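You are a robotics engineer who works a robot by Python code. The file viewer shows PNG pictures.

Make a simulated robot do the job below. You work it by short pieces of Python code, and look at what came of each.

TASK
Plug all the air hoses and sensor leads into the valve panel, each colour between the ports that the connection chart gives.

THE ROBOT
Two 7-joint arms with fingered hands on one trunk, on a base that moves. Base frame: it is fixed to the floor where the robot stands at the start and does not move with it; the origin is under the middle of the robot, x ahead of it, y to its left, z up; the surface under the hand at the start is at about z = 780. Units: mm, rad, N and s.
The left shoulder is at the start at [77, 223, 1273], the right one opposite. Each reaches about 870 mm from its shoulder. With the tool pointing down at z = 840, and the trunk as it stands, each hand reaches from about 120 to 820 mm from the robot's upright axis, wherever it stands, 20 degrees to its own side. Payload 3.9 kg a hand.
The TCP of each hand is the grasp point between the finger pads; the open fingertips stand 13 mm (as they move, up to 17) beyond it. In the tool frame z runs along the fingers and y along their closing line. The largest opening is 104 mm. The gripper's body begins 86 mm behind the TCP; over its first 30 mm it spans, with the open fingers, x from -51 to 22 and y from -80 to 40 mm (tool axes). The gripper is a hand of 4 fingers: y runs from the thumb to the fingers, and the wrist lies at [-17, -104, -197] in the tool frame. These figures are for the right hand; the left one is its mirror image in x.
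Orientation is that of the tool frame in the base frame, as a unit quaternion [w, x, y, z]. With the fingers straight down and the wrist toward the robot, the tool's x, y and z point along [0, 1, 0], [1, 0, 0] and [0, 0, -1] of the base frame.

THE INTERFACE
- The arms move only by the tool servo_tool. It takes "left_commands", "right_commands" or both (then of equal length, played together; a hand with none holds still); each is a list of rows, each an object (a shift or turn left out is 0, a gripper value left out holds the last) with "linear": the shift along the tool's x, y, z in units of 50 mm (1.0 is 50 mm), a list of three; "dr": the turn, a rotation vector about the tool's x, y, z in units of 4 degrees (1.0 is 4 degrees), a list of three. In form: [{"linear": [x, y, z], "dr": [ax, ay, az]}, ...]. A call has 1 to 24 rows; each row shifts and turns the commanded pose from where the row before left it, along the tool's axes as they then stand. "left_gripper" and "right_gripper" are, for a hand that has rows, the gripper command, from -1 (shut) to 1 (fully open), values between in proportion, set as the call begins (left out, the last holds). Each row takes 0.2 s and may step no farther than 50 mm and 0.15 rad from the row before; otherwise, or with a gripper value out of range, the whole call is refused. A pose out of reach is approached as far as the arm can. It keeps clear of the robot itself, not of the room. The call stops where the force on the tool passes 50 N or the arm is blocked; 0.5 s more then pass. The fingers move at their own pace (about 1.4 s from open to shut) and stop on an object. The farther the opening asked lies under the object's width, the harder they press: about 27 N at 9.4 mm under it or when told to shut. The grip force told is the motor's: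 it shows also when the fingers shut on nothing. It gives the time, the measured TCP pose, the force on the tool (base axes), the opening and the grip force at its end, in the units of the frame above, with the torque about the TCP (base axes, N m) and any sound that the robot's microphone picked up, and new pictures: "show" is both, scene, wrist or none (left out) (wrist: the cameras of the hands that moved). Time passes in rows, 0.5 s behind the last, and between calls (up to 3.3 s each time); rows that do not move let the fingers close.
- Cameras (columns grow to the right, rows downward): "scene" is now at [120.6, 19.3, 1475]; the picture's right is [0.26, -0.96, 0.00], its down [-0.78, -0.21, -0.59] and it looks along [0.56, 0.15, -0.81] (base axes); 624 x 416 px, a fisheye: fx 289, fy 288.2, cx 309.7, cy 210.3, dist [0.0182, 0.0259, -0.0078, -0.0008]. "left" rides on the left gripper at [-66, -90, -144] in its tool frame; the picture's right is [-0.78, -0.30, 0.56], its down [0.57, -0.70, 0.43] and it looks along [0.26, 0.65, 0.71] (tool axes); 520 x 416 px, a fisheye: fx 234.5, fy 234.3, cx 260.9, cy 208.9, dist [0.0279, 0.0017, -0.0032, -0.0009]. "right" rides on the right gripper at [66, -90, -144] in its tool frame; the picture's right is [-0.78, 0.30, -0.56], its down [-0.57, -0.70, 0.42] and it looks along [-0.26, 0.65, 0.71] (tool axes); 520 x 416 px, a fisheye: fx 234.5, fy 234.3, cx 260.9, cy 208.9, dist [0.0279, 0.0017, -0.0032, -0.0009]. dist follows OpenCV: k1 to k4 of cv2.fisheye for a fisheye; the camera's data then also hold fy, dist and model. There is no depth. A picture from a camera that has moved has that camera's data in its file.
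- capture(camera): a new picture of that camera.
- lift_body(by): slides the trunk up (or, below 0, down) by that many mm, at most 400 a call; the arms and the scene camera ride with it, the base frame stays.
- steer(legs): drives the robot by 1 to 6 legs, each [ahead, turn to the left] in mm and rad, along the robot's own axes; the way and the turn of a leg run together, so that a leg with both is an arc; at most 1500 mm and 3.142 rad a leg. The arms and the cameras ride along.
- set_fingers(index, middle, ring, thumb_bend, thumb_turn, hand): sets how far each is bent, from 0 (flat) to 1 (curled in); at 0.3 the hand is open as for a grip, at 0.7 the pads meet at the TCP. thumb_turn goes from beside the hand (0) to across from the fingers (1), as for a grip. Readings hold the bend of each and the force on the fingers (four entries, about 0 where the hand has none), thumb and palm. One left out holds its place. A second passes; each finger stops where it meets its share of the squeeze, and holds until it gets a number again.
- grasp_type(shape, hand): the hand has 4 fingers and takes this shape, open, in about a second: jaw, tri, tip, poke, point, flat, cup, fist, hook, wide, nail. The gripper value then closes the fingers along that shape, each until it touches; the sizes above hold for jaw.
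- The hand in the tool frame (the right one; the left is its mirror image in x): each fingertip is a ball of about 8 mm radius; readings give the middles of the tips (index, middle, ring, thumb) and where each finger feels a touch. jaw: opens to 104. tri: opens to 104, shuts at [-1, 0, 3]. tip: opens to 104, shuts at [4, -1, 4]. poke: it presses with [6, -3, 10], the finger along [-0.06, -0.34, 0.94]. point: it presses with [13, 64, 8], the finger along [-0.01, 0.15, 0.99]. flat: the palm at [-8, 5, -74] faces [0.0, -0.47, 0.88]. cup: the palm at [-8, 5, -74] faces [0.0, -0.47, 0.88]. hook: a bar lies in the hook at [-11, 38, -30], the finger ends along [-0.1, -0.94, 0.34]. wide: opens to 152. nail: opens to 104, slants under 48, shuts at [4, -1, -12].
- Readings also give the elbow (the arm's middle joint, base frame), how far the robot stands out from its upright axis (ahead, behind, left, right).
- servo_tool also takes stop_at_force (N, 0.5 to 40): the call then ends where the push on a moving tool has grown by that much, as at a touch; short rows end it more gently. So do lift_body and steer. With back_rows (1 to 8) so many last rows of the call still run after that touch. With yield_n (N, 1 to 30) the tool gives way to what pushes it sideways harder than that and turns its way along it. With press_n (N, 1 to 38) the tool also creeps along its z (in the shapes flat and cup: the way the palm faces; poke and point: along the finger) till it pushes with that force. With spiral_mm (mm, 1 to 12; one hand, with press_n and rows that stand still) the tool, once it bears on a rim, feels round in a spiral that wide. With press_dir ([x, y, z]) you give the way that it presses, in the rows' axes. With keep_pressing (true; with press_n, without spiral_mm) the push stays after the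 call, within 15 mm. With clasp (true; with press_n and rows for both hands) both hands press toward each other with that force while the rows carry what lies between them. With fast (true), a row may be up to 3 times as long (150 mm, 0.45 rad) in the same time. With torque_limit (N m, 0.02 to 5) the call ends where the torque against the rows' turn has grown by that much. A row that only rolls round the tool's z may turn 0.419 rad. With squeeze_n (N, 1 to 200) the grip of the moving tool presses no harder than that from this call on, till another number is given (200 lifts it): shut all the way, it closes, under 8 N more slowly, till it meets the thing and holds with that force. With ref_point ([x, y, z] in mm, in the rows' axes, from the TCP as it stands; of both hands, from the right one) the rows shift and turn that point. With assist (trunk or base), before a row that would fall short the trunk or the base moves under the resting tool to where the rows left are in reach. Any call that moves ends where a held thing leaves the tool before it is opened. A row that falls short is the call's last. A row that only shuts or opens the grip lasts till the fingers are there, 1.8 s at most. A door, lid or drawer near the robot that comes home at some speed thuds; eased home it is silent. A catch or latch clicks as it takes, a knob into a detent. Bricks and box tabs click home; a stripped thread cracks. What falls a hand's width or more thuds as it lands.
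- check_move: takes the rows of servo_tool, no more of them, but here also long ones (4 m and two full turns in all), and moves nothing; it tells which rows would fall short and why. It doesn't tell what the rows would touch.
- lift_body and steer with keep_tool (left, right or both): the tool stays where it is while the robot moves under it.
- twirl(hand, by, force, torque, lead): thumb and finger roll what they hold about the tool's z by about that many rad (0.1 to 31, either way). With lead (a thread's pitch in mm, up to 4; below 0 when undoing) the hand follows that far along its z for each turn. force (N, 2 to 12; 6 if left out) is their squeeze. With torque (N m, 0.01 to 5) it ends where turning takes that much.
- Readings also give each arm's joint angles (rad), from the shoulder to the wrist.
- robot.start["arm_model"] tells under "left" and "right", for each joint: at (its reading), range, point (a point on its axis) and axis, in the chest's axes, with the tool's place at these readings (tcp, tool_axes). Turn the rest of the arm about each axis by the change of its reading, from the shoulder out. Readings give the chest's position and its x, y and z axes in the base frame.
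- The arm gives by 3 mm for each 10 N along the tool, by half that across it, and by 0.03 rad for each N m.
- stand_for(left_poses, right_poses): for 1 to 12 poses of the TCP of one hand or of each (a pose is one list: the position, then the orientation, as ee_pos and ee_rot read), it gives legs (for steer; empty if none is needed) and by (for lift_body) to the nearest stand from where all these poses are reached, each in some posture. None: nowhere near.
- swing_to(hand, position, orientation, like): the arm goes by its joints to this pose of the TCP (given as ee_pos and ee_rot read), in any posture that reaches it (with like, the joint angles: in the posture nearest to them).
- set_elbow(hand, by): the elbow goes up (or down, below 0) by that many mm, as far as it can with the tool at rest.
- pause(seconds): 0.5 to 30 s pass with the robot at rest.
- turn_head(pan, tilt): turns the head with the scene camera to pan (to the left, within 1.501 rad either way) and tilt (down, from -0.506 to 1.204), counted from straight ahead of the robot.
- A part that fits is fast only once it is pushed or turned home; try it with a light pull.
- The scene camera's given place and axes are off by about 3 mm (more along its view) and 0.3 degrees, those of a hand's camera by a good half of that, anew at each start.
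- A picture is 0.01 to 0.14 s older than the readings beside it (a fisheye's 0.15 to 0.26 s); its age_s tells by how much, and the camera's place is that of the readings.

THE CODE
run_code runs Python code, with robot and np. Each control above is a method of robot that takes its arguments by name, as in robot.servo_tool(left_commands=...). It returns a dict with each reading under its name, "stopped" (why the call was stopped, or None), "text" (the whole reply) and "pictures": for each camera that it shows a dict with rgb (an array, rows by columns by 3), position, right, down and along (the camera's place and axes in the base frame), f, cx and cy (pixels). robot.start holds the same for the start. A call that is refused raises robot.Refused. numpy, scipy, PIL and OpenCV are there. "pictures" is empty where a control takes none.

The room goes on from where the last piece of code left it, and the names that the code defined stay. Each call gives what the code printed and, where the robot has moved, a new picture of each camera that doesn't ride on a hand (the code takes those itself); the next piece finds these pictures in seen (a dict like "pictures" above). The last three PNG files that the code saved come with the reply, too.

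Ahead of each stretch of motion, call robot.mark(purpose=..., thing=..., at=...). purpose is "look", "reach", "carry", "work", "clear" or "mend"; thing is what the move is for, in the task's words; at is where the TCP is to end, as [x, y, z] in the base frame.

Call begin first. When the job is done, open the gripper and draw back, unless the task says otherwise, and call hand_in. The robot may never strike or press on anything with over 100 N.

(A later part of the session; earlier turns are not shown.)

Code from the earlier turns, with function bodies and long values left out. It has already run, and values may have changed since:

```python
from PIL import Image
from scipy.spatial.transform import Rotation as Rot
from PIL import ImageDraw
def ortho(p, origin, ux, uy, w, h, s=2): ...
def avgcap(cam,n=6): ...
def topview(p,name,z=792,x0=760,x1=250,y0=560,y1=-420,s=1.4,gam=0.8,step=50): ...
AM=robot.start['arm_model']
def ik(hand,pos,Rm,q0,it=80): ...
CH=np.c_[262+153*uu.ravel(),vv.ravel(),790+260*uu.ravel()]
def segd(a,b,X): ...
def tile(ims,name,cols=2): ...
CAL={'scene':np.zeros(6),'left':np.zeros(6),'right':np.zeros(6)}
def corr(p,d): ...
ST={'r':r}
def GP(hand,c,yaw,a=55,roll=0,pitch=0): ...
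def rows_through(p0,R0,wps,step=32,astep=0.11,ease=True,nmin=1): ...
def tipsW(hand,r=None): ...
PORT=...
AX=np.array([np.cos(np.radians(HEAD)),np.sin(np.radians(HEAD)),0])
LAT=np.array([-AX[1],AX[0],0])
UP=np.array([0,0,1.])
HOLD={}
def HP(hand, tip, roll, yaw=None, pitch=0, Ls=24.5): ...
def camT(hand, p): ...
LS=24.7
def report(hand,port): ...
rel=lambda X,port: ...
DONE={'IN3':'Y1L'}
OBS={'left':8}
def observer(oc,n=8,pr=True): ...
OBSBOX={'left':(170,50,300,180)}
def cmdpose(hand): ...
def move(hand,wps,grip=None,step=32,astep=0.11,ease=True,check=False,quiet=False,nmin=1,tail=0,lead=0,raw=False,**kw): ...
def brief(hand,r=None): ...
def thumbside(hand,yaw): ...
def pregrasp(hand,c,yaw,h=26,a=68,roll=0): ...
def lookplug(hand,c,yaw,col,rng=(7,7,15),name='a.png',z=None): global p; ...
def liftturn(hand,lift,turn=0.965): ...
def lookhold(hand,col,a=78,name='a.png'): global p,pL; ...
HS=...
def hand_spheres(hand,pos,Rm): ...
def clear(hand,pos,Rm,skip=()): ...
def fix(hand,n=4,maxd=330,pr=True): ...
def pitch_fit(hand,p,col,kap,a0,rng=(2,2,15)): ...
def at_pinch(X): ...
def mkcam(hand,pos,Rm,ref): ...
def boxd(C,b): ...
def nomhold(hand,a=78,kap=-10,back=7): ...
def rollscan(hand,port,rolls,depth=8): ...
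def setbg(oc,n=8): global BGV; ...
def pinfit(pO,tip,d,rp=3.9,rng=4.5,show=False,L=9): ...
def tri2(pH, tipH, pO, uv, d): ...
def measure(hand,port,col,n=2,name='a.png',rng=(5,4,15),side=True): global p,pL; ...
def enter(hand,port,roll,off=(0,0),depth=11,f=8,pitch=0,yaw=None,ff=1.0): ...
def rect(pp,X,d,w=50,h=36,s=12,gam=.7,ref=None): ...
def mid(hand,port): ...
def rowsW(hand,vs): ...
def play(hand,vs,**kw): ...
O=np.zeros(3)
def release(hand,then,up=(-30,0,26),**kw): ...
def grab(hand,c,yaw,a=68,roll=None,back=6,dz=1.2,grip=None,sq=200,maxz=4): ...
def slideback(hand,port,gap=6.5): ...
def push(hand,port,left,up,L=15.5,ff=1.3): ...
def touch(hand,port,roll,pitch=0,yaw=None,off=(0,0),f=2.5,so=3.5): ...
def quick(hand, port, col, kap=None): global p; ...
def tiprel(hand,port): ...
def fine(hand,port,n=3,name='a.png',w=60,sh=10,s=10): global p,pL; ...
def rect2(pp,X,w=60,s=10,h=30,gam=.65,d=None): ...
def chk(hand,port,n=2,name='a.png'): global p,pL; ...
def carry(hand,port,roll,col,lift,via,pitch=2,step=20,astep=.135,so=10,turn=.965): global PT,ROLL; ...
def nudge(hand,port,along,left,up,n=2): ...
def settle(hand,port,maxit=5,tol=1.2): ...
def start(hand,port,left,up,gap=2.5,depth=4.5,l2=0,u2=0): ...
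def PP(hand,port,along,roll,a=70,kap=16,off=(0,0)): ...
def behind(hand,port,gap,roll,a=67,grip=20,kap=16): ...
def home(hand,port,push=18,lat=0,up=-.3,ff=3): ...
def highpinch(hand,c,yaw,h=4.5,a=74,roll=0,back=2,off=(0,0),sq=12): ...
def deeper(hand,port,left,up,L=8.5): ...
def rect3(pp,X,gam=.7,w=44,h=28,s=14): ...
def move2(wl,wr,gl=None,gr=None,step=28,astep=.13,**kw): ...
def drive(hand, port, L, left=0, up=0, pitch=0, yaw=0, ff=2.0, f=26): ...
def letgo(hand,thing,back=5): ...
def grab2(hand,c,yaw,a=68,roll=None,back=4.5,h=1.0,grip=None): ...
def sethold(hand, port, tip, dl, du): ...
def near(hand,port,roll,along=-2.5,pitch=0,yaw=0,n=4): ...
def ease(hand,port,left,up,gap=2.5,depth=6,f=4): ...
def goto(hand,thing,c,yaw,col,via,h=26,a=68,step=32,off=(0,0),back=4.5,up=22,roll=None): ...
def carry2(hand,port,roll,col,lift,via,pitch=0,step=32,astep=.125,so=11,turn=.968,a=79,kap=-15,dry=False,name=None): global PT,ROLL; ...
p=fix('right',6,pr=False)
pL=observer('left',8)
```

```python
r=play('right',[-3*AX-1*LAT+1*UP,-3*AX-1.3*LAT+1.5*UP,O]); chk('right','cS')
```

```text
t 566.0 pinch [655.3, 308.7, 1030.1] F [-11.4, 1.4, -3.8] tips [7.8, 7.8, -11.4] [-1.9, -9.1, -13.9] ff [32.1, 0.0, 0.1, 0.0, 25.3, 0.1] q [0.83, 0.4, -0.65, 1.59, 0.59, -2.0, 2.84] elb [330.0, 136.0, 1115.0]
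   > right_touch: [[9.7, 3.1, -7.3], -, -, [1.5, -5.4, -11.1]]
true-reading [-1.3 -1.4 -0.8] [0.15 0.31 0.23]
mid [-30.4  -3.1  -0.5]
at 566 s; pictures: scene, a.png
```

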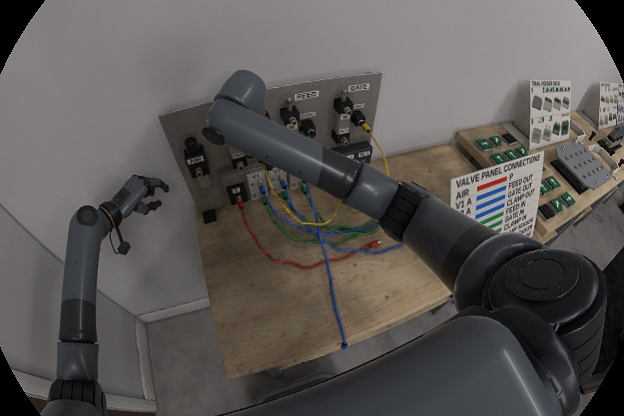

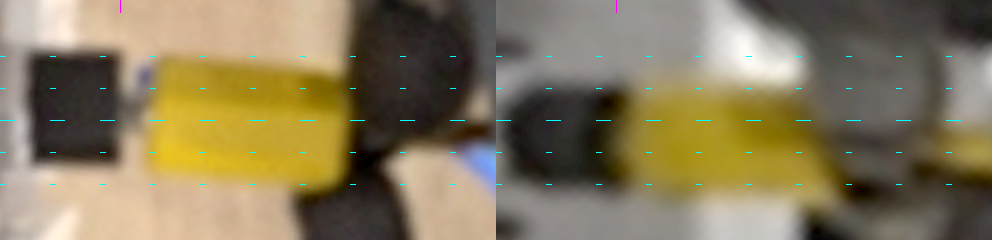

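```python
fine('right','cS',n=4)
print([rel(t,'cS').round(1) for t in tipsW('right')], p['position'])
```

```text
true-reading [-1.3 -1.5 -0.8] [0.15 0.31 0.23]
tip rel. mouth: along -0.6 left -13.3 up 2.7 | yaw -23.9 pitch 6.6
pic up = left 1.00 up 0.02
pic up = left 0.09 up 1.00
F [-11.4, 1.4, -3.8] mid [-30.4  -3.1  -0.5]
[array([-27.8, -11.7,  -4.5]), array([-33. ,   5.5,   3.5])] [ 679.94081678  307.8435342  1196.25210662]
at 566 s; pictures: a.png
```

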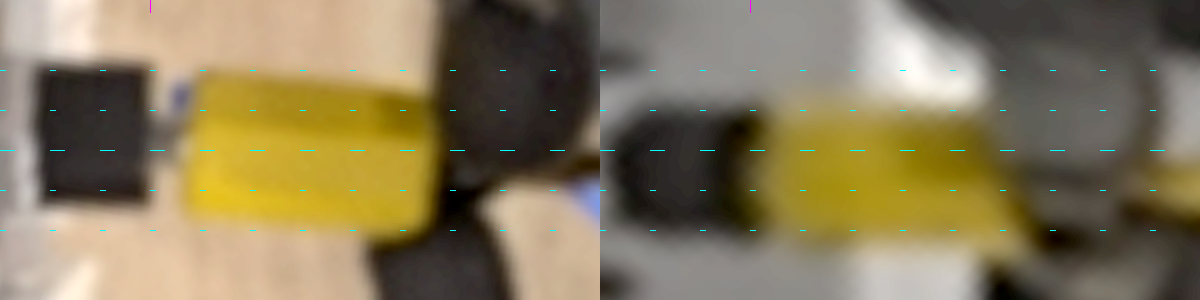

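```python
def picn(q,X,d=None):
    d=AX if d is None else d
    v=X-q['position']; n=np.cross(d,v); n/=np.linalg.norm(n)
    return n*np.sign(n@(UP+.35*LAT))
def rect2(pp,X,w=60,s=10,h=30,gam=.65,d=None):
    d=AX if d is None else d
    n=picn(pp,X,d)
    im=np.float32(ortho(pp,X+d*15+n*h/2,-d,-n,w,h,s)); im=(np.clip(im,0,255)/255.)**gam
    lo,hi_=np.percentile(im,1),np.percentile(im,99.5); im=Image.fromarray((255*np.clip((im-lo*.8)/(hi_*1.05-lo*.8),0,1)).astype(np.uint8)); dr=ImageDraw.Draw(im)
    for k in (-8,-4,0,4,8):
        for x0 in range(0,int(w*s),50): dr.line([x0,(h/2-k)*s,x0+(14 if k==0 else 5),(h/2-k)*s],fill=(0,255,255))
    dr.line([15*s,0,15*s,12],fill=(255,0,255)); dr.text((4,2),'up = L %.2f U %.2f'%(n@LAT,n[2]),fill=(255,0,255)); return im
def fine(hand,port,n=3,name='a.png',w=60,sh=10,s=10):
    global p,pL
    oc='left' if hand=='right' else 'right'; p=fix(hand,n,pr=False); X=PORT[port]; ims=[rect2(p,X,w,s)]
    if oc in OBS: pL=observer(oc,2*n,pr=False); ims.append(rect2(pL,X,w,s,gam=.55))
    tile(ims,name); report(hand,port)
    for q in [p]+([pL] if oc in OBS else []):
        nn=picn(q,X); print('pic up = left %.2f up %.2f'%(nn@LAT,nn[2]))
    print('F',ST['r'][hand+'_force'],'mid',mid(hand,port).round(1))
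def chk(hand,port,n=2,name='a.png'):
    global p,pL
    oc='left' if hand=='right' else 'right'; p=fix(hand,n,pr=False); X=PORT[port]; ims=[rect2(p,X,60,10)]
    if oc in OBS: pL=observer(oc,n,pr=False); ims.append(rect2(pL,X,60,10,gam=.55))
    for q in [p]+([pL] if oc in OBS else []):
        nn=picn(q,X); print('pic up = left %.2f up %.2f'%(nn@LAT,nn[2]))
    tile(ims,name); print('mid',mid(hand,port).round(1))
r=play('right',[2.5*LAT-.3*UP,2.3*LAT-.4*UP,2*AX,2.5*AX,2*AX,O]); chk('right','cS')
```

```text
t 567.7 pinch [658.2, 309.4, 1029.8] F [-20.1, -4.4, -3.9] tips [8.7, 8.5, -10.7] [-1.9, -9.1, -13.9] ff [35.4, 0.0, 0.0, 0.1, 24.3, 0.0] q [0.84, 0.39, -0.65, 1.55, 0.59, -2.0, 2.84] elb [335.0, 139.0, 1111.0]
   > right_touch: [[9.7, 3.1, -7.3], -, -, [1.1, -4.1, -11.0]]
   > heard: snap
true-reading [-1.1 -1.7 -1.1] [0.1  0.3  0.04]
pic up = left 1.00 up 0.01
pic up = left 0.09 up 1.00
mid [-27.2  -2.6  -1.2]
at 568 s; pictures: scene, a.png
```

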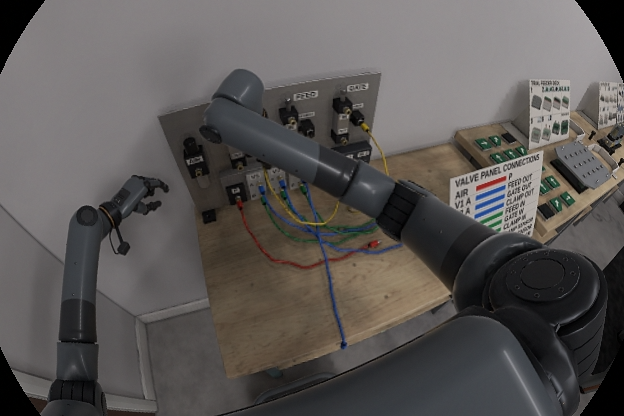

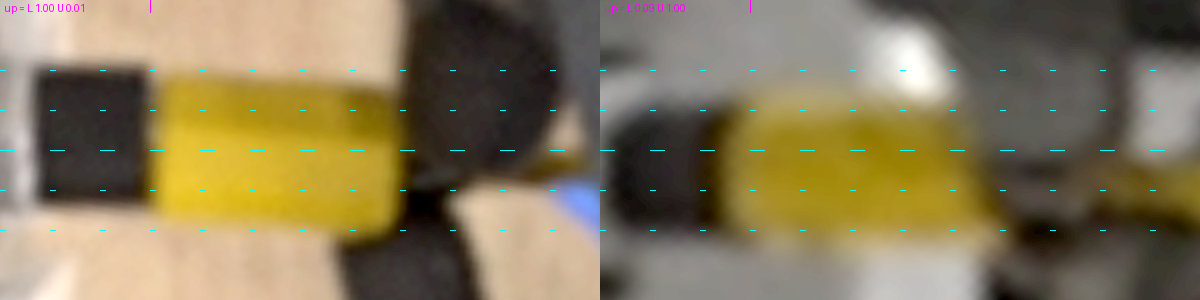

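```python
DONE['cS']='Y3R'
sv=HOLD['right']
nomhold('right',79,-15,4)
rollscan('right','cOUT',[-70,-55,-40,-25,-10,5,20,60,75,90],depth=13)
rollscan('right','AIR',[-20,0,20,40,60],depth=13)
ps=avgcap('scene',6); 
print(HS); print(CAL.keys(), OBS, OBSBOX)
ps=corr(ps,CAL['scene']) if 'scene' in CAL else ps
topview(ps,'t.png',z=785,x0=760,x1=200,y0=560,y1=-220,s=1.6)
print(seen['scene']['position'])
```

```text
cOUT -70 [(14.8, 'iPIP', 'ccyl'), (26.3, 'tbase', 'AIR'), (27.2, 'iDIP', 'csens')] err 0.297 chart 161 margin 0.03
cOUT -55 [(14.8, 'iPIP', 'ccyl'), (22.4, 'iDIP', 'csens'), (23.5, 'mPIP', 'cSplug')] err 0.074 chart 161 margin 0.03
cOUT -40 [(12.3, 'rPIP', 'cShose'), (13.6, 'mPIP', 'cSplug'), (14.5, 'iPIP', 'cS')] err 0.000 chart 162 margin 0.05
cOUT -25 [(4.3, 'iPIP', 'cSplug'), (5.1, 'rPIP', 'cShose'), (5.9, 'iPIP', 'cS')] err 0.000 chart 162 margin 0.04
cOUT -10 [(1.6, 'iprox', 'cSplug'), (4.8, 'cam', 'air'), (5.5, 'iPIP', 'cS')] err 0.000 chart 163 margin 0.06
cOUT 5 [(-7.3, 'iprox', 'cSplug'), (-6.0, 'mMCP', 'cShose'), (3.6, 'iprox', 'cS')] err 0.000 chart 164 margin 0.15
cOUT 20 [(-13.0, 'iMCP', 'cSplug'), (-6.8, 'palm', 'cShose'), (5.2, 'iMCP', 'cS')] err 0.000 chart 165 margin 0.27
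cOUT 60 [(-8.3, 'tbase', 'cShose'), (-5.6, 'tbase', 'cSplug'), (16.3, 'iDIP', 'ccyl')] err 0.000 chart 149 margin 0.67
cOUT 75 [(-1.8, 'tbase', 'cShose'), (-0.1, 'tbase', 'cSplug'), (7.7, 'cam', 'fcyl')] err 0.000 chart 151 margin 0.79
cOUT 90 [(-11.1, 'cam', 'fIN'), (-2.9, 'tMCP', 'cSplug'), (0.6, 'tMCP', 'cShose')] err 0.000 chart 152 margin 0.76
AIR -20 [(15.2, 'iDIP', 'air'), (48.5, 'iPIP', 'ccyl'), (50.5, 'iPIP', 'plate')] err 0.019 chart 164 margin 0.03
AIR 0 [(15.8, 'iDIP', 'air'), (38.6, 'iPIP', 'ccyl'), (46.9, 'iDIP', 'manifold')] err 0.000 chart 166 margin 0.15
AIR 20 [(15.6, 'iDIP', 'air'), (33.7, 'iPIP', 'ccyl'), (39.1, 'iDIP', 'manifold')] err 0.000 chart 169 margin 0.26
AIR 40 [(14.9, 'iDIP', 'air'), (25.7, 'iMCP', 'ccyl'), (32.3, 'iPIP', 'manifold')] err 0.000 chart 169 margin 0.45
AIR 60 [(15.5, 'iDIP', 'air'), (21.4, 'iMCP', 'cOUT'), (23.1, 'iMCP', 'ccyl')] err 0.000 chart 167 margin 0.57
{'itip': (8, 8, -12, 7), 'iDIP': (9, 29, -16, 9), 'iPIP': (10, 41, -38, 9.5), 'iprox': (11, 34, -60, 10), 'iMCP': (12, 27, -80, 13), 'mPIP': (-11, 33, -35, 9), 'mDIP': (-11, 10, -30, 9), 'rPIP': (-33, 32, -39, 9), 'rDIP': (-31, 8, -36, 9), 'mMCP': (-11, 28, -80, 13), 'rMCP': (-35, 28, -85, 13), 'ttip': (12, -17, -13, 8), 'tIP': (14, -38, -16, 10), 'tMCP': (11, -44, -52, 13), 'tbase': (5, -35, -95, 20), 'palm': (-12, 0, -100, 30), 'palm2': (-12, -40, -130, 35), 'flange': (-17, -70, -155, 45), 'wrist': (-17, -104, -197, 55), 'cam': (68, -95, -150, 21), 'brk': (35, -90, -160, 12)}
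dict_keys(['scene', 'left', 'right']) {'left': 12} {'left': (345, 100, 394, 160)}
[ 133.5  391.8 1478.1]
at 568 s; pictures: t.png
```

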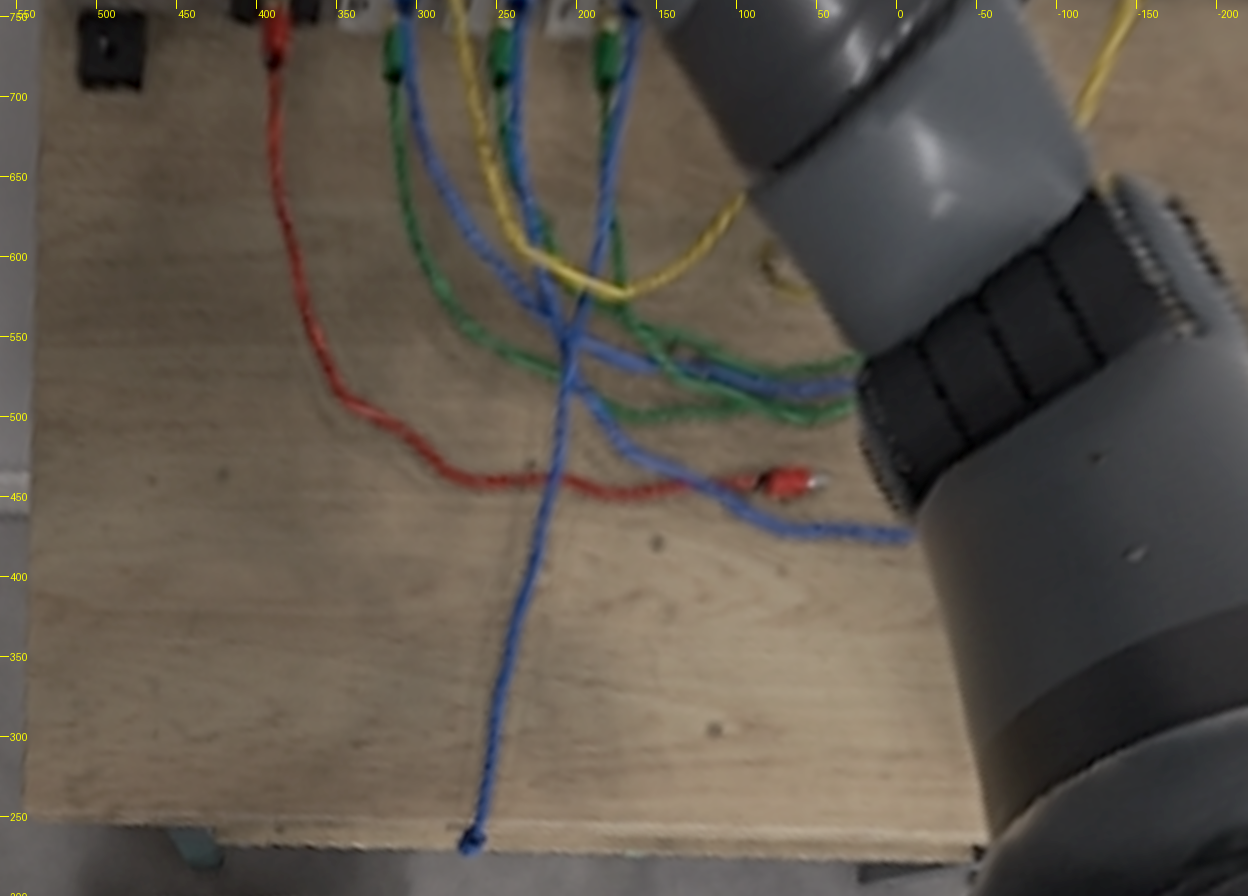

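```python
aL=np.array(AM['left']['axis']); aR=np.array(AM['right']['axis'])
SG=np.sign(np.sum(aL*(aR*[-1,1,-1]),1)); print(SG,AM['left']['at'],AM['right']['at'],AM['left']['range'])
def Rz(a): return Rot.from_euler('z',a).as_matrix()
def sim2(hand,path,base,q0,zc=1273.2):
    Rb=Rz(base[2]); cp=np.array([base[0],base[1],zc])+Rb@[-3,2.5,0]; q=np.array(q0,float); out=[]; rg=np.array(AM[hand]['range'])
    for pos,Rm in path:
        q,e,P=ik(hand,Rb.T@(pos-cp),Rb.T@Rm,q); Pw=P@Rb.T+cp
        cl=min(segd(Pw[2],Pw[3],CH)-55,segd(Pw[3],Pw[5],CH)-50)
        out.append((e,cl,np.min(np.minimum(q-rg[:,0],rg[:,1]-q))))
    return np.array(out),q,Pw
qg=np.array([-0.222,0.623,-1.016,2.08,-0.482,-1.07,1.758])*SG
nomhold('left',79,-15,4)
tasks=[('B3R',(370,70),-100,'cOUT',-45),('B2R',(422,-46),-90,'gOUT',-45),('R1R',(458,65),-90,'AIR',-30),('G1R',(571,-148),-80,'cIN',-30),('B1R',(526,-53),-90,'fOUT',-45),('Y1R',(637,-135),-90,'fS',-30),('G3R',(505,-50),-90,'fIN',-30),('G2R',(551,-132),-80,'gIN',-30)]
for base in [(20,100,0),(20,40,0),(20,-10,0),(30,100,-.25)]:
    print('base',base)
    for nm,xy,yw,port,roll in tasks:
        T0=GP('left',[xy[0],xy[1],791],yw,68,1)
        o0,q,Pw=sim2('left',[T0],base,qg)
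        T=HP('left',PORT[port]+13*AX,roll,Ls=LS)
        _,pp=rows_through(*T0,[HP('left',(np.array([xy[0],xy[1],791])+PORT[port])/2+[-60,0,0],roll/2,yaw=yw/2,Ls=LS),T])
        o,q2,Pw2=sim2('left',pp,base,q)
        print('  %s pick err %.3f chart %3.0f marg %.2f hand %s | %s err %.3f chart %3.0f marg %.2f %s'%(nm,*o0[0],clear('left',*T0)[0],port,o[:,0].max(),o[:,1].min(),o[-1,2],clear('left',*T,skip=[port])[0]),q2.round(1))
```

```text
[1. 1. 1. 1. 1. 1. 1.] [0.3468, 1.102, 0.29967, 2.25147, 1.14843, -1.83294, 0.57107] [1.42454, 1.5022, -1.06256, 2.28272, 1.32296, -1.34513, 1.18124] [[-1.15192, 2.96706], [-0.40143, 2.56563], [-2.56563, 2.56563], [0.03491, 2.51327], [-2.86234, 2.86234], [-2.00713, 2.00713], [-3.00197, 3.00197]]
base (20, 100, 0)
  B3R pick err 0.000 chart 177 marg 0.60 hand (111.6, 'cam', 'chart') | cOUT err 0.000 chart 187 marg 0.51 (15.9, 'iDIP', 'ccyl') [ 0.5  0.7 -0.3  1.6  0.9 -1.5  1.9]
  B2R pick err 0.000 chart  41 marg 0.49 hand (-6.2, 'cam', 'chart') | gOUT err 0.000 chart  49 marg 0.21 (15.5, 'iDIP', 'gcyl') [ 0.6 -0.2 -0.3  1.4  0.1 -1.6  2. ]
  R1R pick err 0.000 chart 142 marg 0.77 hand (80.4, 'cam', 'chart') | AIR err 0.000 chart 153 marg 0.43 (15.3, 'iDIP', 'air') [ 0.5  0.7 -0.2  1.5  0.7 -1.6  1.7]
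  G1R pick err 0.084 chart  -4 marg 0.03 hand (23.8, 'wrist', 'chart') | cIN err 0.000 chart -10 marg 0.34 (17.0, 'iDIP', 'ccyl') [ 0.7  0.9 -0.5  1.8  0.9 -1.7  2.1]
  B1R pick err 0.000 chart  39 marg 0.40 hand (34.6, 'wrist', 'chart') | fOUT err 0.000 chart  46 marg 0.32 (-4.9, 'palm', 'cShose') [ 0.5  0.1 -0.2  1.6  0.3 -1.7  1.9]
  Y1R pick err 0.374 chart  90 marg 0.03 hand (32.7, 'rMCP', 'inbox') | fS err 0.136 chart  42 marg 0.26 (6.0, 'iMCP', 'fIN') [ 2.1  0.7 -2.3  1.7  1.7 -0.7  2.7]
  G3R pick err 0.000 chart  33 marg 0.42 hand (28.3, 'wrist', 'chart') | fIN err 0.002 chart  40 marg 0.03 (16.6, 'iDIP', 'fcyl') [ 0.7  0.1 -0.2  1.6  0.1 -2.   1.8]
  G2R pick err 0.000 chart -19 marg 0.03 hand (6.5, 'wrist', 'chart') | gIN err 0.000 chart -19 marg 0.10 (16.3, 'iDIP', 'gcyl') [ 0.8 -0.3 -0.2  1.3 -0.2 -1.9  1.9]
base (20, 40, 0)
  B3R pick err 0.000 chart 177 marg 0.51 hand (111.6, 'cam', 'chart') | cOUT err 0.000 chart 187 marg 0.68 (15.9, 'iDIP', 'ccyl') [ 0.5  1.  -0.4  1.6  1.1 -1.3  1.9]
  B2R pick err 0.000 chart  41 marg 0.66 hand (-6.2, 'cam', 'chart') | gOUT err 0.000 chart  49 marg 0.35 (15.5, 'iDIP', 'gcyl') [ 0.6 -0.  -0.3  1.5  0.2 -1.7  2. ]
  R1R pick err 0.000 chart 142 marg 0.69 hand (80.4, 'cam', 'chart') | AIR err 0.000 chart 153 marg 0.58 (15.3, 'iDIP', 'air') [ 0.5  1.  -0.3  1.4  0.9 -1.4  1.7]
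  G1R pick err 0.000 chart -18 marg 0.17 hand (23.8, 'wrist', 'chart') | cIN err 0.000 chart -14 marg 0.09 (17.0, 'iDIP', 'ccyl') [ 0.6  0.4  0.1  1.6  0.3 -1.9  1.5]
  B1R pick err 0.000 chart  39 marg 0.56 hand (34.6, 'wrist', 'chart') | fOUT err 0.000 chart  46 marg 0.34 (-4.9, 'palm', 'cShose') [ 0.5  0.3 -0.2  1.6  0.5 -1.7  1.9]
  Y1R pick err 0.000 chart  31 marg 0.15 hand (32.7, 'rMCP', 'inbox') | fS err 0.000 chart  38 marg 0.13 (6.0, 'iMCP', 'fIN') [ 0.6  0.1 -0.2  1.6  0.1 -1.9  1.8]
  G3R pick err 0.000 chart  33 marg 0.59 hand (28.3, 'wrist', 'chart') | fIN err 0.000 chart  40 marg 0.04 (16.6, 'iDIP', 'fcyl') [ 0.7  0.2 -0.2  1.7  0.3 -2.   1.8]
  G2R pick err 0.000 chart -17 marg 0.24 hand (6.5, 'wrist', 'chart') | gIN err 0.000 chart -19 marg 0.06 (16.3, 'iDIP', 'gcyl') [ 0.8 -0.1 -0.2  1.5 -0.1 -2.   1.9]
base (20, -10, 0)
  B3R pick err 0.000 chart 177 marg 0.46 hand (111.6, 'cam', 'chart') | cOUT err 0.000 chart 187 marg 0.80 (15.9, 'iDIP', 'ccyl') [ 0.6  1.1 -0.6  1.5  1.3 -1.2  1.8]
  B2R pick err 0.000 chart  41 marg 0.73 hand (-6.2, 'cam', 'chart') | gOUT err 0.000 chart  49 marg 0.35 (15.5, 'iDIP', 'gcyl') [ 0.5  0.1 -0.3  1.6  0.4 -1.7  2. ]
  R1R pick err 0.000 chart 142 marg 0.63 hand (80.4, 'cam', 'chart') | AIR err 0.000 chart 153 marg 0.69 (15.3, 'iDIP', 'air') [ 0.6  1.1 -0.5  1.3  1.1 -1.3  1.6]
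  G1R pick err 0.000 chart -17 marg 0.33 hand (23.8, 'wrist', 'chart') | cIN err 0.000 chart -14 marg 0.14 (17.0, 'iDIP', 'ccyl') [ 0.6  0.5  0.1  1.6  0.4 -1.9  1.5]
  B1R pick err 0.000 chart  39 marg 0.70 hand (34.6, 'wrist', 'chart') | fOUT err 0.000 chart  46 marg 0.40 (-4.9, 'palm', 'cShose') [ 0.5  0.5 -0.2  1.6  0.6 -1.6  1.9]
  Y1R pick err 0.000 chart  36 marg 0.35 hand (32.7, 'rMCP', 'inbox') | fS err 0.000 chart  40 marg 0.14 (6.0, 'iMCP', 'fIN') [ 0.6  0.3 -0.2  1.7  0.2 -1.9  1.8]
  G3R pick err 0.000 chart  33 marg 0.72 hand (28.3, 'wrist', 'chart') | fIN err 0.000 chart  40 marg 0.08 (16.6, 'iDIP', 'fcyl') [ 0.6  0.4 -0.2  1.7  0.4 -1.9  1.9]
  G2R pick err 0.000 chart -18 marg 0.39 hand (6.5, 'wrist', 'chart') | gIN err 0.000 chart -19 marg 0.03 (16.3, 'iDIP', 'gcyl') [ 0.7 -0.  -0.2  1.6  0.  -2.   1.9]
base (30, 100, -0.25)
  B3R pick err 0.000 chart 177 marg 0.49 hand (111.6, 'cam', 'chart') | cOUT err 0.000 chart 187 marg 0.64 (15.9, 'iDIP', 'ccyl') [ 0.   1.1 -0.1  1.9  1.1 -1.3  2.1]
  B2R pick err 0.000 chart  41 marg 0.64 hand (-6.2, 'cam', 'chart') | gOUT err 0.000 chart  49 marg 0.28 (15.5, 'iDIP', 'gcyl') [ 0.4 -0.  -0.2  1.7  0.1 -1.7  2. ]
  R1R pick err 0.000 chart 142 marg 0.63 hand (80.4, 'cam', 'chart') | AIR err 0.000 chart 153 marg 0.56 (15.3, 'iDIP', 'air') [-0.   1.1  0.   1.8  0.9 -1.4  1.9]
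  G1R pick err 0.000 chart  -6 marg 0.27 hand (23.8, 'wrist', 'chart') | cIN err 0.009 chart  -4 marg 0.03 (17.0, 'iDIP', 'ccyl') [ 0.3  0.7  0.1  1.9  0.5 -2.   1.8]
  B1R pick err 0.000 chart  39 marg 0.62 hand (34.6, 'wrist', 'chart') | fOUT err 0.000 chart  46 marg 0.26 (-4.9, 'palm', 'cShose') [ 0.2  0.3 -0.   1.9  0.4 -1.7  1.9]
  Y1R pick err 0.000 chart  53 marg 0.34 hand (32.7, 'rMCP', 'inbox') | fS err 0.007 chart  54 marg 0.03 (6.0, 'iMCP', 'fIN') [ 0.4  0.2 -0.1  1.8  0.  -2.   1.9]
  G3R pick err 0.000 chart  33 marg 0.63 hand (28.3, 'wrist', 'chart') | fIN err 0.018 chart  40 marg 0.03 (16.6, 'iDIP', 'fcyl') [ 0.5  0.7 -0.3  2.   0.6 -2.   2.2]
  G2R pick err 0.000 chart  -9 marg 0.32 hand (6.5, 'wrist', 'chart') | gIN err 0.006 chart -19 marg 0.03 (16.3, 'iDIP', 'gcyl') [ 0.7 -0.3  0.   1.6 -0.5 -2.   1.7]
at 568 s; pictures: none, as the robot has not moved
```

```python
order=[('cOUT',-45),('gOUT',-45),('AIR',-30),('cIN',-35),('fOUT',-30),('fS',-20),('fIN',-35),('gIN',-35)]
def occl(done,port,roll):
    S=[]
    for n,X in PORT.items():
        if n==port: continue
        for t in (4,12): S.append((*(X+t*AX),8))
        if n in done:
            for t in (4,12,20): S.append((*(X-t*AX),7.3))
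            for t in np.arange(28,110,5): S.append((*(X-t*AX-((t-28)/80)**2*40*UP),3.5))
    C,Rr=hand_spheres('left',*HP('left',PORT[port]-4*AX,roll,Ls=LS))
    return np.vstack([np.array(S),np.c_[C,Rr]])
OC={}; dn=set(DONE)
for port,roll in order: OC[port]=occl(dn,port,roll); dn.add(port)
def vis(C):
    out=[]
    for port,roll in order:
        m=99
        for t in (4,-4,-10):
            X=PORT[port]+t*AX; u=C-X; L=np.linalg.norm(u); u/=L; S=OC[port]; v=S[:,:3]-X; s=v@u; ok=(s>0)&(s<L)
            d=(np.linalg.norm(v-s[:,None]*u,axis=1)-S[:,3])*L/np.maximum(L-s,1); m=min(m,d[ok].min())
        out.append(m)
    return np.array(out)
res=[]
for x in range(480,681,20):
    for y in (-90,-130,-170):
        for z in range(940,1241,20):
            v=vis(np.array([x,y,z],float)); res.append((np.minimum(v,9).sum()+2*min(v.min(),9),x,y,z,v.round(0)))
res.sort(key=lambda a:-a[0])
for a in res[:25]: print(a)
```

```text
(np.float64(89.08435834430884), 560, -130, 1080, array([14., 10.,  9., 14., 12.,  9., 13., 11.]))
(np.float64(88.33630782744562), 600, -90, 1240, array([14., 10., 14., 14.,  9., 13., 13.,  9.]))
(np.float64(88.01231212786887), 560, -170, 1000, array([15., 13., 12., 15.,  8.,  9., 15., 14.]))
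(np.float64(86.9186987913007), 560, -130, 1000, array([15., 11., 13., 14., 12.,  8., 15., 14.]))
(np.float64(86.05689472509572), 560, -90, 1060, array([14.,  8., 14., 14., 11.,  9., 13., 10.]))
(np.float64(84.84535420403313), 520, -170, 1080, array([14.,  8., 11., 14., 11.,  7., 12.,  9.]))
(np.float64(84.05325223363478), 540, -130, 1080, array([14.,  8., 10., 14., 11.,  7., 13.,  9.]))
(np.float64(83.66766755568871), 540, -170, 1080, array([14., 10., 12., 14.,  7.,  9., 13., 11.]))
(np.float64(82.92227958657018), 580, -130, 1080, array([15., 11.,  7., 15., 10., 12., 14., 12.]))
(np.float64(81.84951789318784), 620, -90, 1220, array([15.,  7., 15., 15.,  7., 14., 14., 12.]))
(np.float64(81.73874661133976), 600, -90, 1220, array([14.,  7., 14., 14., 11., 12., 13.,  8.]))
(np.float64(81.48481349588617), 520, -130, 1060, array([13.,  7., 13., 14., 10.,  7., 12.,  9.]))
(np.float64(79.90720632732925), 540, -170, 1100, array([14.,  9.,  6., 14., 11.,  8., 13., 10.]))
(np.float64(79.68525017966562), 580, -90, 1060, array([15., 10., 13., 15.,  6., 11., 14., 12.]))
(np.float64(78.82296378617755), 500, -170, 1060, array([13.,  8., 13., 13.,  6.,  7., 12.,  9.]))
(np.float64(78.65993225087807), 580, -170, 1060, array([ 6., 12., 15., 15.,  6., 13., 15., 14.]))
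(np.float64(78.59500367383703), 500, -130, 1040, array([13.,  6., 13., 13.,  8.,  8., 12.,  9.]))
(np.float64(78.36189457110108), 620, -90, 1240, array([14., 10., 15., 15.,  5., 14., 14., 12.]))
(np.float64(78.10088945799558), 580, -90, 1080, array([15.,  8.,  5., 15., 12., 10., 14., 11.]))
(np.float64(78.00208276833237), 500, -170, 1080, array([13.,  7.,  9., 13.,  9.,  6., 12.,  8.]))
(np.float64(78.00091040963935), 540, -90, 1060, array([14.,  6., 13., 14., 10.,  7., 12.,  9.]))
(np.float64(77.8941480335256), 480, -170, 1060, array([13.,  6., 12., 13.,  9.,  6., 11.,  8.]))
(np.float64(77.72816148193859), 560, -90, 1080, array([14.,  6.,  9., 14., 11.,  7., 13.,  9.]))
(np.float64(77.49203711240105), 600, -90, 1080, array([15., 11.,  5., 15., 13., 12., 15., 13.]))
(np.float64(77.40100615674639), 480, -90, 980, array([13.,  6., 12., 13.,  8.,  7., 12., 11.]))
at 568 s; pictures: none, as the robot has not moved
```

```python
BASE2=(20,20,0)
tc=camT('right',p); Rc=np.c_[tc['right'],tc['down'],tc['along']]; pc=tc['position']
Cobs=np.array([565,-130,1080.])
tg=np.array([PORT[k] for k,_ in order])-Cobs; tg/=np.linalg.norm(tg,axis=1)[:,None]
Lvol=[]
for nm,xy,yw,port,roll in tasks:
    for dz in (0,30):
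        C,Rr=hand_spheres('left',*GP('left',[xy[0],xy[1],791+dz],yw,68,1)); Lvol.append(np.c_[C,Rr])
    C,Rr=hand_spheres('left',*HP('left',PORT[port]+13*AX,roll,Ls=LS)); Lvol.append(np.c_[C,Rr])
Lvol=np.vstack(Lvol)
rng=np.random.default_rng(1); cand=[]
q0=np.array([0.5,0.9,-0.5,1.9,0.9,-1.0,0.5])
for Rw in Rot.random(40000,random_state=2).as_matrix():
    al=Rw[:,2]; off=np.degrees(np.arccos((tg@al).min()))
    if off>45: continue
    Rt=Rw@Rc.T; pos=Cobs-Rt@pc
    C,Rr=hand_spheres('right',pos,Rt)
    if (C[:,0]+Rr).max()>715: continue
    k=[i for i,n in enumerate(HS) if n not in('cam','brk')]
    v=C[k]-Cobs; s=v@tg.T; d=np.sqrt(np.maximum((v**2).sum(1)[:,None]-s**2,0))-Rr[k][:,None]; d[s<0]=99
    if d.min()<22: continue
    cl=clear('right',pos,Rt)[0][0]
    dl=(np.linalg.norm(C[:,None]-Lvol[None,:,:3],axis=2)-Rr[:,None]-Lvol[None,:,3]).min()
    if cl<35 or dl<45: continue
    cand.append((pos,Rt,off,d.min(),cl,dl))
print(len(cand))
out=[]
for pos,Rt,off,dm,cl,dl in cand[:500]:
    o,q,Pw=sim2('right',[(pos,Rt)],BASE2,q0)
    if o[0,0]<.002: out.append((min(o[0,1],70)+60*min(o[0,2],.5)-off*.5+min(dl,80)*.3,pos,Rt,off,dm,cl,dl,o[0],q,Pw))
out.sort(key=lambda a:-a[0])
for a in out[:10]: print(round(a[0]),a[1].round(),'z',a[2][:,2].round(2),'y',a[2][:,1].round(2),'off %.0f occl %.0f cl %.0f dl %.0f'%a[3:7],a[7].round(2),a[8].round(1),'elb',a[9][3].round(),'wr',a[9][5].round())
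```

```text
0
at 568 s; pictures: none, as the robot has not moved
```

```python
print(pc,Rc.round(2))
def search(Cobs,N=30000,offm=55):
    tg=np.array([PORT[k] for k,_ in order])-Cobs; tg/=np.linalg.norm(tg,axis=1)[:,None]
    cand=[]
    k=[i for i,n in enumerate(HS) if n not in('cam','brk')]
    for Rw in Rot.random(N,random_state=2).as_matrix():
        al=Rw[:,2]; off=np.degrees(np.arccos((tg@al).min()))
        if off>offm: continue
        cc=tg@Rw; 
        if np.degrees(np.abs(np.arctan2(cc[:,1],cc[:,2]))).max()>44: continue
        Rt=Rw@Rc.T; pos=Cobs-Rt@pc
        C,Rr=hand_spheres('right',pos,Rt)
        v=C[k]-Cobs; s=v@tg.T; d=np.sqrt(np.maximum((v**2).sum(1)[:,None]-s**2,0))-Rr[k][:,None]; d[s<0]=99
        cl=clear('right',pos,Rt)[0][0]
        dl=(np.linalg.norm(C[:,None]-Lvol[None,:,:3],axis=2)-Rr[:,None]-Lvol[None,:,3]).min()
        cand.append((pos,Rt,off,d.min(),cl,dl,(C[:,0]+Rr).max()))
    return cand
cand=search(Cobs); A=np.array([a[2:] for a in cand]); print(len(A),np.percentile(A,[10,50,90,99],axis=0).round())
for om,cm,dm in [(12,25,30),(15,30,40),(10,20,20)]:
    print(((A[:,1]>om)&(A[:,2]>cm)&(A[:,3]>dm)&(A[:,4]<745)).sum())
```

```text
[  65.07775909  -89.94509743 -143.48424308] [[-0.78 -0.57 -0.27]
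 [ 0.3  -0.7   0.65]
 [-0.56  0.42  0.71]]
3381 [[ 24. -23.  -6. -59. 601.]
 [ 40.  -3.  10.  -3. 681.]
 [ 51.  44.  44.  34. 725.]
 [ 55.  56.  76.  43. 754.]]
123
23
210
at 568 s; pictures: none, as the robot has not moved
```

```python
def rank(cand,om=12,cm=28,dm=30,q0s=([0.5,0.9,-0.5,1.9,0.9,-1.0,0.5],[0.9,1.3,-1.1,1.9,1.3,-1.3,1.2],[.3,.5,-.1,1.5,1.4,-.7,-1.])):
    out=[]
    for pos,Rt,off,oc,cl,dl,xm in cand:
        if oc<om or cl<cm or dl<dm or xm>745: continue
        for q0 in q0s:
            o,q,Pw=sim2('right',[(pos,Rt)],BASE2,q0)
            if o[0,0]<.002: out.append((min(o[0,1],70)+60*min(o[0,2],.5)-off*.5+min(dl,60)*.3+min(oc,30)*.5,pos,Rt,off,oc,cl,dl,o[0],q,Pw))
    out.sort(key=lambda a:-a[0])
    for a in out[:10]: print(round(a[0]),a[1].round(),'z',a[2][:,2].round(2),'y',a[2][:,1].round(2),'off %.0f occl %.0f cl %.0f dl %.0f'%a[3:7],a[7].round(2),a[8].round(1),'elb',a[9][3].round(),'wr',a[9][5].round())
    return out
out=rank(cand)
cand2=search(np.array([560,-165,1090.])); out2=rank(cand2)
print(vis(np.array([560,-165,1090.])))
```

```text
106 [ 701.  -19. 1125.] z [ 0.83  0.43 -0.37] y [-0.19  0.82  0.54] off 42 occl 47 cl 29 dl 40 [ 0.   72.16  0.76] [ 0.8  1.  -1.1  1.8  0.7  0.2 -0.3] elb [ 287. -404. 1189.] wr [ 567. -195. 1154.]
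105 [ 700.  -17. 1123.] z [ 0.84  0.4  -0.36] y [-0.2   0.85  0.48] off 40 occl 45 cl 29 dl 34 [ 0.   74.22  0.75] [ 0.8  1.  -1.1  1.8  0.7  0.2 -0.4] elb [ 287. -404. 1190.] wr [ 564. -191. 1158.]
105 [ 569.   48. 1114.] z [0.62 0.78 0.06] y [-0.71  0.59 -0.38] off 43 occl 26 cl 82 dl 44 [ 0.   83.99  0.66] [ 1.   1.1 -1.4  1.9 -0.   0.5 -0.8] elb [ 288. -417. 1232.] wr [ 516. -164. 1158.]
104 [ 577.   48. 1110.] z [0.66 0.75 0.07] y [-0.66  0.62 -0.43] off 40 occl 24 cl 77 dl 40 [ 0.   79.18  0.64] [ 1.   1.1 -1.3  1.9 -0.   0.5 -0.8] elb [ 286. -417. 1224.] wr [ 510. -159. 1156.]
104 [ 601.   40. 1133.] z [0.73 0.69 0.01] y [-0.68  0.72 -0.14] off 43 occl 35 cl 84 dl 34 [ 0.   86.2   0.67] [ 0.9  1.1 -1.3  1.8  0.2  0.5 -0.6] elb [ 288. -415. 1221.] wr [ 528. -169. 1163.]
104 [ 564.   50. 1105.] z [0.61 0.79 0.11] y [-0.64  0.57 -0.51] off 41 occl 24 cl 74 dl 40 [ 0.   72.57  0.65] [ 0.9  1.1 -1.3  1.9 -0.1  0.5 -0.8] elb [ 282. -418. 1217.] wr [ 504. -160. 1151.]
103 [ 687.   -5. 1127.] z [ 0.67  0.63 -0.38] y [-0.22  0.67  0.71] off 44 occl 41 cl 37 dl 35 [ 0.   92.77  0.86] [ 1.1  1.1 -1.4  1.6  0.8  0.6 -0.1] elb [ 313. -396. 1239.] wr [ 590. -205. 1138.]
103 [ 572.   43. 1135.] z [0.6  0.8  0.03] y [-0.79  0.6  -0.15] off 49 occl 37 cl 94 dl 43 [ 0.   90.07  0.7 ] [ 1.   1.1 -1.3  1.8  0.1  0.7 -0.6] elb [ 291. -415. 1232.] wr [ 534. -176. 1162.]
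103 [ 559.   44. 1130.] z [0.56 0.83 0.05] y [-0.8   0.56 -0.23] off 50 occl 37 cl 93 dl 44 [ 0.   87.62  0.7 ] [ 1.   1.1 -1.3  1.8  0.   0.7 -0.7] elb [ 289. -416. 1230.] wr [ 529. -175. 1160.]
103 [ 685.   -7. 1139.] z [ 0.81  0.51 -0.28] y [-0.32  0.79  0.52] off 44 occl 48 cl 39 dl 33 [ 0.   76.83  0.77] [ 0.9  1.  -1.1  1.7  0.6  0.4 -0.3] elb [ 289. -406. 1200.] wr [ 566. -196. 1153.]
115 [ 704.  -58. 1116.] z [ 0.86  0.29 -0.42] y [-0.13  0.92  0.37] off 35 occl 40 cl 30 dl 64 [ 0.   93.7   0.67] [ 0.9  1.1 -1.1  1.8  0.8  0.1 -0.5] elb [ 276. -423. 1215.] wr [ 557. -215. 1175.]
115 [ 704.  -58. 1116.] z [ 0.86  0.29 -0.42] y [-0.13  0.92  0.37] off 35 occl 40 cl 30 dl 64 [ 0.   72.95  0.88] [ 0.7  1.  -0.9  1.6 -0.3  0.2  0.5] elb [ 270. -409. 1171.] wr [ 557. -215. 1175.]
115 [ 700.  -51. 1103.] z [ 0.84  0.27 -0.46] y [-0.16  0.95  0.27] off 31 occl 36 cl 34 dl 50 [  0.   111.68   0.64] [ 1.   1.2 -1.3  1.9  1.1  0.  -0.7] elb [ 289. -420. 1249.] wr [ 560. -206. 1180.]
115 [ 700.  -51. 1103.] z [ 0.84  0.27 -0.46] y [-0.16  0.95  0.27] off 31 occl 36 cl 34 dl 50 [ 0.   94.73  0.84] [ 0.9  1.1 -1.1  1.7 -0.1  0.2  0.3] elb [ 284. -415. 1210.] wr [ 560. -206. 1180.]
115 [ 690.  -43. 1122.] z [ 0.77  0.47 -0.43] y [-0.22  0.83  0.51] off 37 occl 40 cl 42 dl 60 [  0.   113.27   0.73] [ 1.2  1.2 -1.5  1.8  0.9  0.4 -0.3] elb [ 294. -418. 1269.] wr [ 571. -227. 1166.]
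114 [ 688.  -37. 1101.] z [ 0.57  0.6  -0.56] y [-0.08  0.72  0.68] off 34 occl 40 cl 28 dl 54 [ 0.   89.88  0.97] [ 1.   1.1 -1.3  1.5  0.4  0.5  0.4] elb [ 301. -404. 1223.] wr [ 598. -235. 1148.]
114 [ 692.  -48. 1133.] z [ 0.88  0.36 -0.32] y [-0.23  0.9   0.36] off 38 occl 45 cl 42 dl 62 [ 0.   91.67  0.67] [ 0.9  1.1 -1.1  1.8  0.7  0.2 -0.5] elb [ 272. -425. 1214.] wr [ 552. -217. 1173.]
114 [ 693.  -45. 1121.] z [ 0.9   0.29 -0.33] y [-0.23  0.95  0.2 ] off 33 occl 38 cl 40 dl 51 [ 0.   96.24  0.64] [ 0.9  1.1 -1.1  1.9  0.7  0.1 -0.6] elb [ 275. -423. 1216.] wr [ 546. -203. 1180.]
114 [ 693.  -45. 1121.] z [ 0.9   0.29 -0.33] y [-0.23  0.95  0.2 ] off 33 occl 38 cl 40 dl 51 [ 0.   76.97  0.85] [ 0.7  1.  -0.9  1.7 -0.5  0.2  0.4] elb [ 270. -410. 1173.] wr [ 546. -203. 1180.]
114 [ 691.  -48. 1137.] z [ 0.91  0.33 -0.27] y [-0.24  0.92  0.3 ] off 38 occl 40 cl 42 dl 60 [ 0.   83.69  0.66] [ 0.8  1.1 -1.   1.8  0.5  0.1 -0.5] elb [ 265. -423. 1194.] wr [ 544. -212. 1175.]
[14.49215738 10.6735636   5.9932688  14.49203481 10.8130511  10.38317532
 13.58690518 11.38476247]
at 568 s; pictures: none, as the robot has not moved
```

```python
tasks=[('B3R',(370,70),-100,'cOUT',-45),('B2R',(422,-46),-90,'gOUT',-45),('R1R',(458,65),-90,'AIR',-30),('G1R',(571,-148),-80,'cIN',-35),('B1R',(526,-53),-90,'fOUT',-30),('Y1R',(637,-135),-90,'fS',-20),('G3R',(505,-50),-90,'fIN',-35),('G2R',(551,-132),-80,'gIN',-35)]
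for base,zc in [((20,20,0),1273),((20,20,0),1340),((20,20,0),1400),((20,-30,0),1380)]:
    print('base',base,zc)
    for nm,xy,yw,port,roll in tasks:
        T0=GP('left',[xy[0],xy[1],791],yw,68,1)
        o0,q,Pw=sim2('left',[T0],base,qg,zc)
        T=HP('left',PORT[port]+13*AX,roll,Ls=LS)
        _,pp=rows_through(*T0,[HP('left',(np.array([xy[0],xy[1],791])+PORT[port])/2+[-60,0,0],roll/2,yaw=yw/2,Ls=LS),T])
        o,q2,Pw2=sim2('left',pp,base,q,zc)
        print('  %s pick err %.3f chart %3.0f marg %.2f elb %s q4 %.2f | %s err %.3f chart %3.0f marg %.2f'%(nm,*o0[0],Pw[3].round(),q[3],port,o[:,0].max(),o[:,1].min(),o[-1,2]),q2.round(1))
print(CH.min(0),CH.max(0),len(CH))
```

```text
base (20, 20, 0) 1273
  B3R pick err 0.000 chart 177 marg 0.49 elb [  75.  426. 1045.] q4 2.03 | cOUT err 0.000 chart 187 marg 0.74 [ 0.5  1.  -0.5  1.5  1.2 -1.3  1.8]
  B2R pick err 0.000 chart  41 marg 0.72 elb [122. 309. 991.] q4 1.72 | gOUT err 0.000 chart  49 marg 0.34 [ 0.5  0.  -0.3  1.6  0.3 -1.7  2. ]
  R1R pick err 0.000 chart 142 marg 0.66 elb [ 118.  384. 1019.] q4 1.85 | AIR err 0.000 chart 153 marg 0.62 [ 0.5  1.  -0.4  1.4  1.  -1.4  1.7]
  G1R pick err 0.000 chart -17 marg 0.24 elb [ 235.  160. 1034.] q4 0.93 | cIN err 0.000 chart -13 marg 0.10 [ 0.6  0.4  0.1  1.6  0.4 -1.9  1.5]
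  B1R pick err 0.000 chart  39 marg 0.62 elb [ 194.  277. 1003.] q4 1.46 | fOUT err 0.000 chart  45 marg 0.28 [ 0.5  0.3 -0.3  1.6  0.3 -1.7  1.9]
  Y1R pick err 0.000 chart  35 marg 0.24 elb [ 281.  151. 1070.] q4 0.68 | fS err 0.000 chart  40 marg 0.10 [ 0.6  0.2 -0.3  1.6  0.  -1.9  1.8]
  G3R pick err 0.000 chart  33 marg 0.64 elb [179. 286. 999.] q4 1.53 | fIN err 0.000 chart  40 marg 0.07 [ 0.6  0.3 -0.2  1.7  0.4 -1.9  1.9]
  G2R pick err 0.000 chart -17 marg 0.30 elb [ 219.  183. 1019.] q4 1.08 | gIN err 0.000 chart -18 marg 0.06 [ 0.7 -0.1 -0.2  1.5 -0.  -1.9  1.9]
base (20, 20, 0) 1340
  B3R pick err 0.000 chart 177 marg 0.75 elb [  77.  404. 1097.] q4 1.77 | cOUT err 0.000 chart 187 marg 0.90 [ 0.5  1.  -0.6  1.4  1.2 -1.1  1.8]
  B2R pick err 0.000 chart  41 marg 0.66 elb [ 122.  294. 1055.] q4 1.47 | gOUT err 0.000 chart  49 marg 0.49 [ 0.5  0.1 -0.4  1.5  0.3 -1.5  2. ]
  R1R pick err 0.000 chart 142 marg 0.91 elb [ 120.  365. 1077.] q4 1.60 | AIR err 0.000 chart 153 marg 0.80 [ 0.5  1.  -0.5  1.3  1.  -1.2  1.7]
  G1R pick err 0.000 chart -30 marg 0.11 elb [ 240.  120. 1122.] q4 0.48 | cIN err 0.000 chart -22 marg 0.27 [ 0.5  0.5  0.   1.5  0.5 -1.7  1.6]
  B1R pick err 0.000 chart  39 marg 0.55 elb [ 195.  257. 1069.] q4 1.19 | fOUT err 0.000 chart  45 marg 0.46 [ 0.5  0.4 -0.4  1.5  0.3 -1.5  1.9]
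  Y1R pick err 0.214 chart   2 marg 0.03 elb [ 275.   99. 1163.] q4 0.40 | fS err 0.000 chart  22 marg 0.18 [ 1.9  0.7 -2.3  1.7  1.5 -0.8  2.8]
  G3R pick err 0.000 chart  33 marg 0.58 elb [ 180.  267. 1065.] q4 1.26 | fIN err 0.000 chart  40 marg 0.24 [ 0.5  0.4 -0.3  1.7  0.4 -1.8  1.9]
  G2R pick err 0.000 chart -26 marg 0.22 elb [ 223.  156. 1096.] q4 0.73 | gIN err 0.000 chart -23 marg 0.21 [ 0.6 -0.1 -0.2  1.5  0.  -1.8  1.9]
base (20, 20, 0) 1400
  B3R pick err 0.000 chart 177 marg 0.96 elb [  79.  375. 1140.] q4 1.49 | cOUT err 0.000 chart 187 marg 1.05 [ 0.6  0.9 -0.8  1.3  1.2 -1.   1.8]
  B2R pick err 0.000 chart  41 marg 0.58 elb [ 128.  269. 1113.] q4 1.19 | gOUT err 0.000 chart  49 marg 0.51 [ 0.5  0.1 -0.4  1.3  0.3 -1.3  2. ]
  R1R pick err 0.000 chart 142 marg 0.81 elb [ 126.  337. 1127.] q4 1.32 | AIR err 0.000 chart 153 marg 0.95 [ 0.6  0.9 -0.7  1.2  1.  -1.1  1.7]
  G1R pick err 0.340 chart -14 marg 0.03 elb [ 248.  106. 1196.] q4 0.49 | cIN err 0.180 chart -24 marg 0.15 [ 1.8  1.1 -2.4  1.6  1.8 -0.4  2.1]
  B1R pick err 0.000 chart  39 marg 0.44 elb [ 202.  223. 1132.] q4 0.84 | fOUT err 0.000 chart  45 marg 0.62 [ 0.4  0.4 -0.4  1.4  0.3 -1.4  1.9]
  Y1R pick err 0.773 chart  -3 marg 0.03 elb [ 278.   98. 1227.] q4 0.41 | fS err 4.937 chart   0 marg 0.80 [ 1.4  0.8 -1.8  1.2 -1.8  1.  -0.8]
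  G3R pick err 0.000 chart  33 marg 0.48 elb [ 186.  236. 1126.] q4 0.94 | fIN err 0.000 chart  40 marg 0.40 [ 0.5  0.4 -0.3  1.6  0.4 -1.6  1.9]
  G2R pick err 0.132 chart -35 marg 0.03 elb [ 245.  107. 1193.] q4 0.36 | gIN err 0.000 chart -27 marg 0.15 [ 1.6  0.7 -2.   1.7  1.3 -0.8  2.9]
base (20, -30, 0) 1380
  B3R pick err 0.000 chart 177 marg 0.89 elb [  68.  363. 1143.] q4 1.62 | cOUT err 0.000 chart 187 marg 1.09 [ 0.7  1.1 -0.9  1.2  1.4 -0.9  1.7]
  B2R pick err 0.000 chart  41 marg 0.74 elb [ 112.  266. 1099.] q4 1.40 | gOUT err 0.000 chart  49 marg 0.66 [ 0.5  0.3 -0.5  1.4  0.5 -1.4  2. ]
  R1R pick err 0.000 chart 142 marg 0.96 elb [ 114.  327. 1122.] q4 1.47 | AIR err 0.000 chart 153 marg 0.99 [ 0.6  1.  -0.7  1.1  1.2 -1.   1.5]
  G1R pick err 0.000 chart -39 marg 0.18 elb [ 236.   94. 1148.] q4 0.45 | cIN err 0.000 chart -30 marg 0.45 [ 0.5  0.6 -0.1  1.4  0.6 -1.6  1.6]
  B1R pick err 0.000 chart  39 marg 0.62 elb [ 187.  227. 1108.] q4 1.11 | fOUT err 0.000 chart  45 marg 0.62 [ 0.4  0.5 -0.5  1.5  0.5 -1.4  1.9]
  Y1R pick err 0.425 chart  -6 marg 0.03 elb [ 280.   72. 1191.] q4 0.36 | fS err 0.086 chart   8 marg 0.41 [ 1.2  1.  -1.6  1.7  1.  -1.2  2.6]
  G3R pick err 0.000 chart  33 marg 0.65 elb [ 171.  238. 1104.] q4 1.19 | fIN err 0.000 chart  40 marg 0.42 [ 0.5  0.6 -0.3  1.6  0.6 -1.6  1.9]
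  G2R pick err 0.000 chart -31 marg 0.30 elb [ 217.  130. 1126.] q4 0.70 | gIN err 0.000 chart -27 marg 0.29 [ 0.5  0.1 -0.3  1.5  0.1 -1.7  1.9]
[ 262. -478.  790.] [ 415.  -58. 1050.] 330
at 568 s; pictures: none, as the robot has not moved
```

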